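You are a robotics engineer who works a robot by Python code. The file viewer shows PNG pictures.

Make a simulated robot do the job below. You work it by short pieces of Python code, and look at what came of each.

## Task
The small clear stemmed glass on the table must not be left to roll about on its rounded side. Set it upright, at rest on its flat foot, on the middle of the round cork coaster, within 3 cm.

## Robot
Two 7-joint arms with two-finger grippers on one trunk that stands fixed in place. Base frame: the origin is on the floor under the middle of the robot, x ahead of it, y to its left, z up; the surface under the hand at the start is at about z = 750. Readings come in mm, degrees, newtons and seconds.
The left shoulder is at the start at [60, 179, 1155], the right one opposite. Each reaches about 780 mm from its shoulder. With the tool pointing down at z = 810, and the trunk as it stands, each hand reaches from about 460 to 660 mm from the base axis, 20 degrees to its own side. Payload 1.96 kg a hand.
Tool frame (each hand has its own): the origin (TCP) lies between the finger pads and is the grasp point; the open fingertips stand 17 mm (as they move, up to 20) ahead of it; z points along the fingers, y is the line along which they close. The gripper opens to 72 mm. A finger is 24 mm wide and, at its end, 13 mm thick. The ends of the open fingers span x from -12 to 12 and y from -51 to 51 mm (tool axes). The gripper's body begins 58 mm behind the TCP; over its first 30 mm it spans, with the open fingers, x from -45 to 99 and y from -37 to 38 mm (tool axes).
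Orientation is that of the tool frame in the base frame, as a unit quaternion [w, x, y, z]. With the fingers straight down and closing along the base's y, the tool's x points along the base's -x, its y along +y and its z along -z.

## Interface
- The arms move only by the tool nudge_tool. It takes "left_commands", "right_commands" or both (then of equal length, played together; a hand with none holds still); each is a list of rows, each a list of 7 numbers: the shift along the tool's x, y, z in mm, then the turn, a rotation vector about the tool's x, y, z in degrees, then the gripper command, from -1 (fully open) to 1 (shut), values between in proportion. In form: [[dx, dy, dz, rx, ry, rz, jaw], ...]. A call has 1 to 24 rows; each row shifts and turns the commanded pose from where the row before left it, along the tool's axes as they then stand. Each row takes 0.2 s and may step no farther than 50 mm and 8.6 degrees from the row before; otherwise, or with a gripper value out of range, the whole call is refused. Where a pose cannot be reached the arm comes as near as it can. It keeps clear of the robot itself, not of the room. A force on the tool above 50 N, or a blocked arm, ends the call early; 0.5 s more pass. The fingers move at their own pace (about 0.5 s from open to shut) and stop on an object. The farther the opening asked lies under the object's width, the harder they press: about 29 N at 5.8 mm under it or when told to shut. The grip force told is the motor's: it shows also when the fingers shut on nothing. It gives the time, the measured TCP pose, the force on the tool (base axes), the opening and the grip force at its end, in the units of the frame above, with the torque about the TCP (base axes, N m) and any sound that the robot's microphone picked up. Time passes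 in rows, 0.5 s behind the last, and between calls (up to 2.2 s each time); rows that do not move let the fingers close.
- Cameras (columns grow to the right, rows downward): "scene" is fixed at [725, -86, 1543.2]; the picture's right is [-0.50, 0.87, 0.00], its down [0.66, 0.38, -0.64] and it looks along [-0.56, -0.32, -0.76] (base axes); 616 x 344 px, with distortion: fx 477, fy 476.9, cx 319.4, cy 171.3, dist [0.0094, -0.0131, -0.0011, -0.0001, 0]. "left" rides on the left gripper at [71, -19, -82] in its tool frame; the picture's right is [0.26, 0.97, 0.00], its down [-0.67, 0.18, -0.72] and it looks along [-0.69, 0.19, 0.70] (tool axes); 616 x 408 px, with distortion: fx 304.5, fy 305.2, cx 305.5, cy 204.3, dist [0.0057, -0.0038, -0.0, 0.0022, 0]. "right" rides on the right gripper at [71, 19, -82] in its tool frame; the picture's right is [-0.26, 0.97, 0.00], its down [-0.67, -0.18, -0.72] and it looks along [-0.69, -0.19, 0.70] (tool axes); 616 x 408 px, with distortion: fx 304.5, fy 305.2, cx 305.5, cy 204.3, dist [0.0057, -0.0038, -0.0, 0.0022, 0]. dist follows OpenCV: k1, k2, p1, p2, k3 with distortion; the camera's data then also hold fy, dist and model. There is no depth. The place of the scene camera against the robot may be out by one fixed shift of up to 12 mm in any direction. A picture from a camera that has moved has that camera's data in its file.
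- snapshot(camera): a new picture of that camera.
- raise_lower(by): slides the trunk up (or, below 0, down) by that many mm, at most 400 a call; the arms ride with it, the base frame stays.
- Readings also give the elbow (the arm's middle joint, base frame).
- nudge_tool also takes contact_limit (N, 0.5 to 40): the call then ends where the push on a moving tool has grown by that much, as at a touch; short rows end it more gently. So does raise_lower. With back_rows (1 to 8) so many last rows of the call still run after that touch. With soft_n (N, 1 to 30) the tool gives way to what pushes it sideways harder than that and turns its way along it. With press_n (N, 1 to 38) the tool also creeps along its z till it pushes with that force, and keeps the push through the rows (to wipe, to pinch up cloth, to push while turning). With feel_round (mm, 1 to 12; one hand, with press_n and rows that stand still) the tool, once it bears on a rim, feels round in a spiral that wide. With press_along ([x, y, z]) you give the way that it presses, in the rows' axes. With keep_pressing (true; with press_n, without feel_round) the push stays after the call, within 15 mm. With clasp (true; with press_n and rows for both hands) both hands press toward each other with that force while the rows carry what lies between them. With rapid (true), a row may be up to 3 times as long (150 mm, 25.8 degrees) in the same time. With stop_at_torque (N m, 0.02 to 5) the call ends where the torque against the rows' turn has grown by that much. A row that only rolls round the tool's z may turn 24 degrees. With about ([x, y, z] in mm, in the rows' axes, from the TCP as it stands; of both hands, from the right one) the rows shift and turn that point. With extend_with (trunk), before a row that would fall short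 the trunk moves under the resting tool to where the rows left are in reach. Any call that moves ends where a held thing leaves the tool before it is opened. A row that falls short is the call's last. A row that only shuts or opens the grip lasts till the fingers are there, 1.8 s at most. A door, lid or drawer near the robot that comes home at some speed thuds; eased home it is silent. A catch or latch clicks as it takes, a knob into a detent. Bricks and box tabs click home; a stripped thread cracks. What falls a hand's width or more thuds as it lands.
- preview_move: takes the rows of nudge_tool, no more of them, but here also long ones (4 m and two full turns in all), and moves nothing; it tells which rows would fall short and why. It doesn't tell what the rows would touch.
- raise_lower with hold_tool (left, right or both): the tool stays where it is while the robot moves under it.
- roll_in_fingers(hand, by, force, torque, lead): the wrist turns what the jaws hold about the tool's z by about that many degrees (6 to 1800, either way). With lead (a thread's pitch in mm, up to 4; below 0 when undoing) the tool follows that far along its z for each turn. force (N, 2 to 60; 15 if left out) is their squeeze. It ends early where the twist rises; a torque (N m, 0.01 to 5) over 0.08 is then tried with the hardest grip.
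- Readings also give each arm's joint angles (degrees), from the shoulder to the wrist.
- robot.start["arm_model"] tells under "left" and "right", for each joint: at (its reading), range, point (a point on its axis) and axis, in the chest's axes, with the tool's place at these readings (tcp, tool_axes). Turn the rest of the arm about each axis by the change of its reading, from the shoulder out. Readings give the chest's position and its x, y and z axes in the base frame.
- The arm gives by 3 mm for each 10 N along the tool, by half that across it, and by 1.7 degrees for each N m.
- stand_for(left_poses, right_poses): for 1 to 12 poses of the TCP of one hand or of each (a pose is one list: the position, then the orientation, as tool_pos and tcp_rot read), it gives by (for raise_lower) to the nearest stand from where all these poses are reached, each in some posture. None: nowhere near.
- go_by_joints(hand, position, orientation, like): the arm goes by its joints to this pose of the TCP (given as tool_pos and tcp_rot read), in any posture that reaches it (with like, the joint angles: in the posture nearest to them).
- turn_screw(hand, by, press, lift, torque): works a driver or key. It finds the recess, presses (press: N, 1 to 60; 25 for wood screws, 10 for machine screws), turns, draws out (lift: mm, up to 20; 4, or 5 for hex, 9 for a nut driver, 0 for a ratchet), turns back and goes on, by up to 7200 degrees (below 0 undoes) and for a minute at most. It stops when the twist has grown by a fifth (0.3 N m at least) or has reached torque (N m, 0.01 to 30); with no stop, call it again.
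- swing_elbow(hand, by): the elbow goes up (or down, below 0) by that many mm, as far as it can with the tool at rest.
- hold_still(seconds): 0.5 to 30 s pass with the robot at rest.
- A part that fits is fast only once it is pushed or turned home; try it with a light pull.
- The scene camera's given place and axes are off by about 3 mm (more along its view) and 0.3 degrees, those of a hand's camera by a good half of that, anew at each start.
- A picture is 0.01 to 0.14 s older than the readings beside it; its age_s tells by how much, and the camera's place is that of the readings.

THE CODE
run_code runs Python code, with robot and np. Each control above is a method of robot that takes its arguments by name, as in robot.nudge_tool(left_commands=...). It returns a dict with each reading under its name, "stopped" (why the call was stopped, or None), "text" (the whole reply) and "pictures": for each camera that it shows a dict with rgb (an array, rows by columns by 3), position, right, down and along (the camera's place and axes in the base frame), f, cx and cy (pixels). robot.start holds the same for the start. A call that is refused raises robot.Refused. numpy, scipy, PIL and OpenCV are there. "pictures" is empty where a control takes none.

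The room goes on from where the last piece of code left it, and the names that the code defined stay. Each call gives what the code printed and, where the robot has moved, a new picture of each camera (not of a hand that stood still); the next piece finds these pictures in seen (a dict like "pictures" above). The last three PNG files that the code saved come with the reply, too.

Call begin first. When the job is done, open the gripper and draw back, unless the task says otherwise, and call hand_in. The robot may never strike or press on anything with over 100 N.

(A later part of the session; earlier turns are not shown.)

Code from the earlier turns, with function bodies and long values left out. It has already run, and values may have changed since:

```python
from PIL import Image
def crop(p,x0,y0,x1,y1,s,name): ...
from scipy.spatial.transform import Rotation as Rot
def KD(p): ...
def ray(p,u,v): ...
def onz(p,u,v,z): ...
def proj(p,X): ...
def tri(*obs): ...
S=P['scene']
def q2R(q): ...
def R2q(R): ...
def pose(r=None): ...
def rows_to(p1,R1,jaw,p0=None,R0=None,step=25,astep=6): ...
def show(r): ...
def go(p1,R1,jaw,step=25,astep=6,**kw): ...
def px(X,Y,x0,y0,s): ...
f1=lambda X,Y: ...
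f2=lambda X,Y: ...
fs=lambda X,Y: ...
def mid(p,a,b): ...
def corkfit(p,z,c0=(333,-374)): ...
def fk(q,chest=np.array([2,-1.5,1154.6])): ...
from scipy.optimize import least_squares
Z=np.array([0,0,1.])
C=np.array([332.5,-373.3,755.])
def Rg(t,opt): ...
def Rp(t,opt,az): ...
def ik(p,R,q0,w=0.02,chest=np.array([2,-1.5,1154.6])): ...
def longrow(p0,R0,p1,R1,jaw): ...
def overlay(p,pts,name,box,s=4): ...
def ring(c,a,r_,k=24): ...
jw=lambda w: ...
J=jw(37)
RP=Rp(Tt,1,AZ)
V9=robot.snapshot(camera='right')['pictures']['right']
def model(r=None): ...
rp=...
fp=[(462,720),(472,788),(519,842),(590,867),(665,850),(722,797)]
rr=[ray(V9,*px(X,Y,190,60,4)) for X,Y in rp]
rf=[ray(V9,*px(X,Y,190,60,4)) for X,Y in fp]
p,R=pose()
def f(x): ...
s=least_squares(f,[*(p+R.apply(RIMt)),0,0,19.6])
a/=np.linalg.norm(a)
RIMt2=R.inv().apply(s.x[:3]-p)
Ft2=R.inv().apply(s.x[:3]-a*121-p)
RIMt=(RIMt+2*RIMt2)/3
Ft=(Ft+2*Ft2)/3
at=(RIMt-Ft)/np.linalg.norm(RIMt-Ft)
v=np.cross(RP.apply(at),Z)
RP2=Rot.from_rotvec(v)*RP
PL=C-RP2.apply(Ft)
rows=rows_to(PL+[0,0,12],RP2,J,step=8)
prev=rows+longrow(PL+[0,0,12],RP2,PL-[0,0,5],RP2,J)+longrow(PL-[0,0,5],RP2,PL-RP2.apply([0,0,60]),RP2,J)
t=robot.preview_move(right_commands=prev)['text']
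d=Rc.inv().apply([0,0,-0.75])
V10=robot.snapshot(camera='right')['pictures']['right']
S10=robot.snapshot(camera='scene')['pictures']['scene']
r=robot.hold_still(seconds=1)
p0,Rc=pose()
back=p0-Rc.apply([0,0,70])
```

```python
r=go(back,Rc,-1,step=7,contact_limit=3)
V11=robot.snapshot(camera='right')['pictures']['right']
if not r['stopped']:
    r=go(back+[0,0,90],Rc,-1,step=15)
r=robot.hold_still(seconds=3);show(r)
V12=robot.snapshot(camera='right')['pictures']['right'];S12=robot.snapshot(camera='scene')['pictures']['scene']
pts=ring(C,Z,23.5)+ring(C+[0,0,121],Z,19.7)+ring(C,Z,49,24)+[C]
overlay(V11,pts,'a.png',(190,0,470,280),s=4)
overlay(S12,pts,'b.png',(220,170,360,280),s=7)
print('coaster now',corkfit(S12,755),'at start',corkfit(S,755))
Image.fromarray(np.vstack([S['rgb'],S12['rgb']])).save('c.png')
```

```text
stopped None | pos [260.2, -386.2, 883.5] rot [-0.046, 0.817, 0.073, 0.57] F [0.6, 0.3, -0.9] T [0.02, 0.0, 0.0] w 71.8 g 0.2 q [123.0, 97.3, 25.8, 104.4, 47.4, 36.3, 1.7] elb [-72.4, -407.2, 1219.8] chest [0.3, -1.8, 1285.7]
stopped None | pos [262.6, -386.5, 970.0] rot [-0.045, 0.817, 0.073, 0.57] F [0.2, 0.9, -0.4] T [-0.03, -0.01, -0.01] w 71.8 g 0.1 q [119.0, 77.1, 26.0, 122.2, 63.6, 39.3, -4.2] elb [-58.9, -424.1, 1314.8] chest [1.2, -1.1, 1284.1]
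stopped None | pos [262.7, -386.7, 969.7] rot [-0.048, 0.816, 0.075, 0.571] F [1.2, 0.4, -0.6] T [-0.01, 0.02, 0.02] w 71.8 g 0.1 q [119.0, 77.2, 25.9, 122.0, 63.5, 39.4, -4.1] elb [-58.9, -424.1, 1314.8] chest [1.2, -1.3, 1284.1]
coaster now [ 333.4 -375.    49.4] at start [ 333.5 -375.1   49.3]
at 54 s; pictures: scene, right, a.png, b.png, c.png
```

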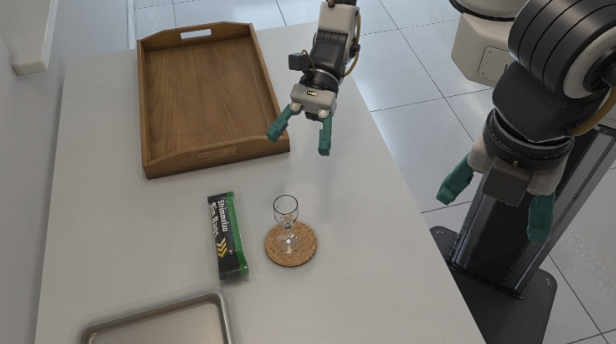

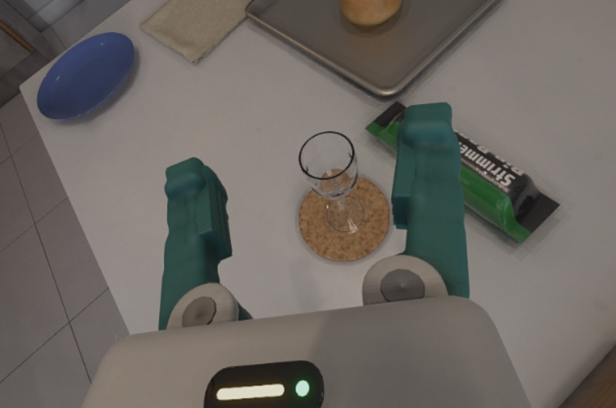

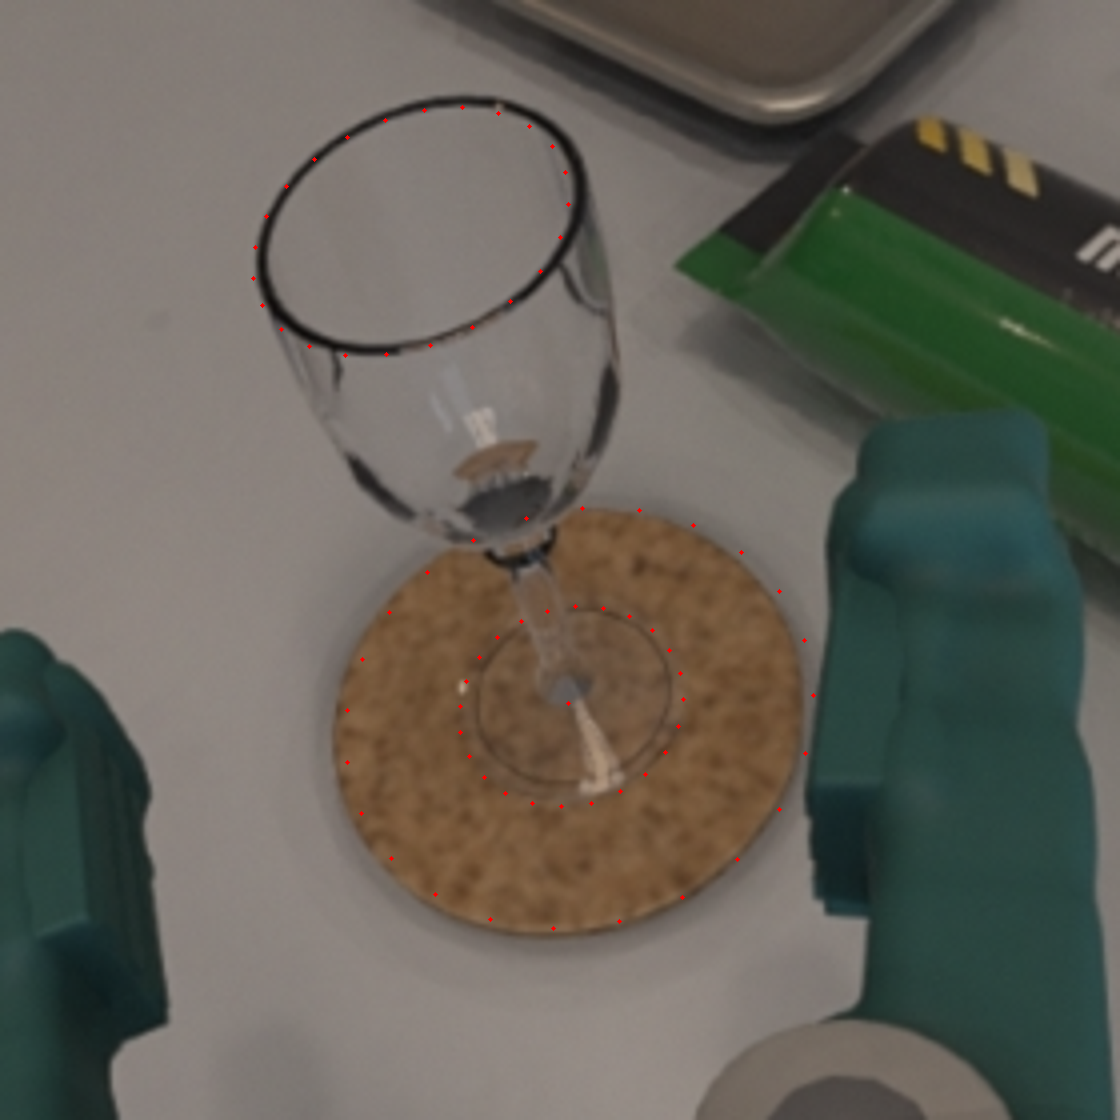

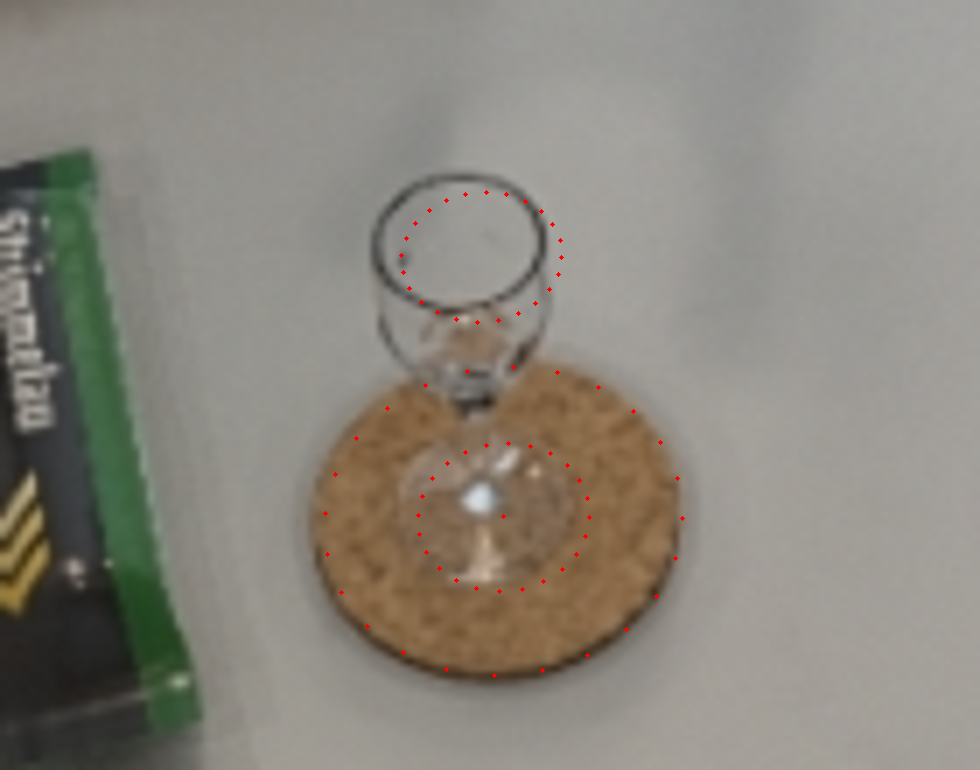

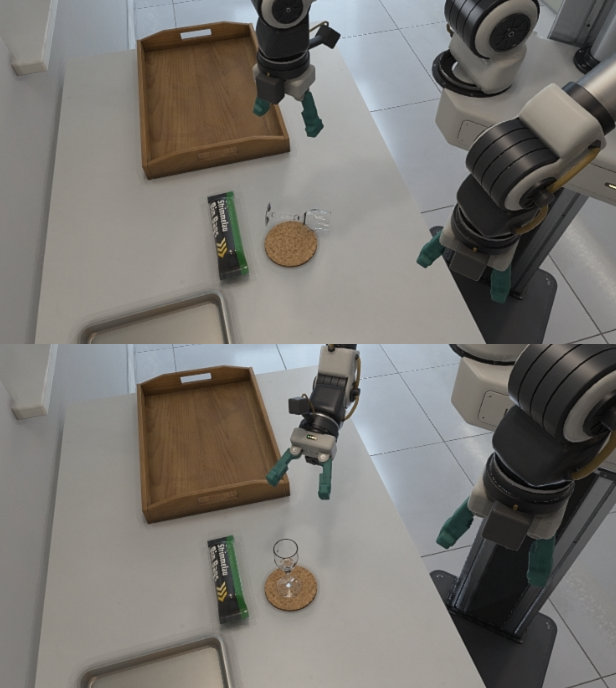

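Request:
hand_in()

```text
Handed in.
```

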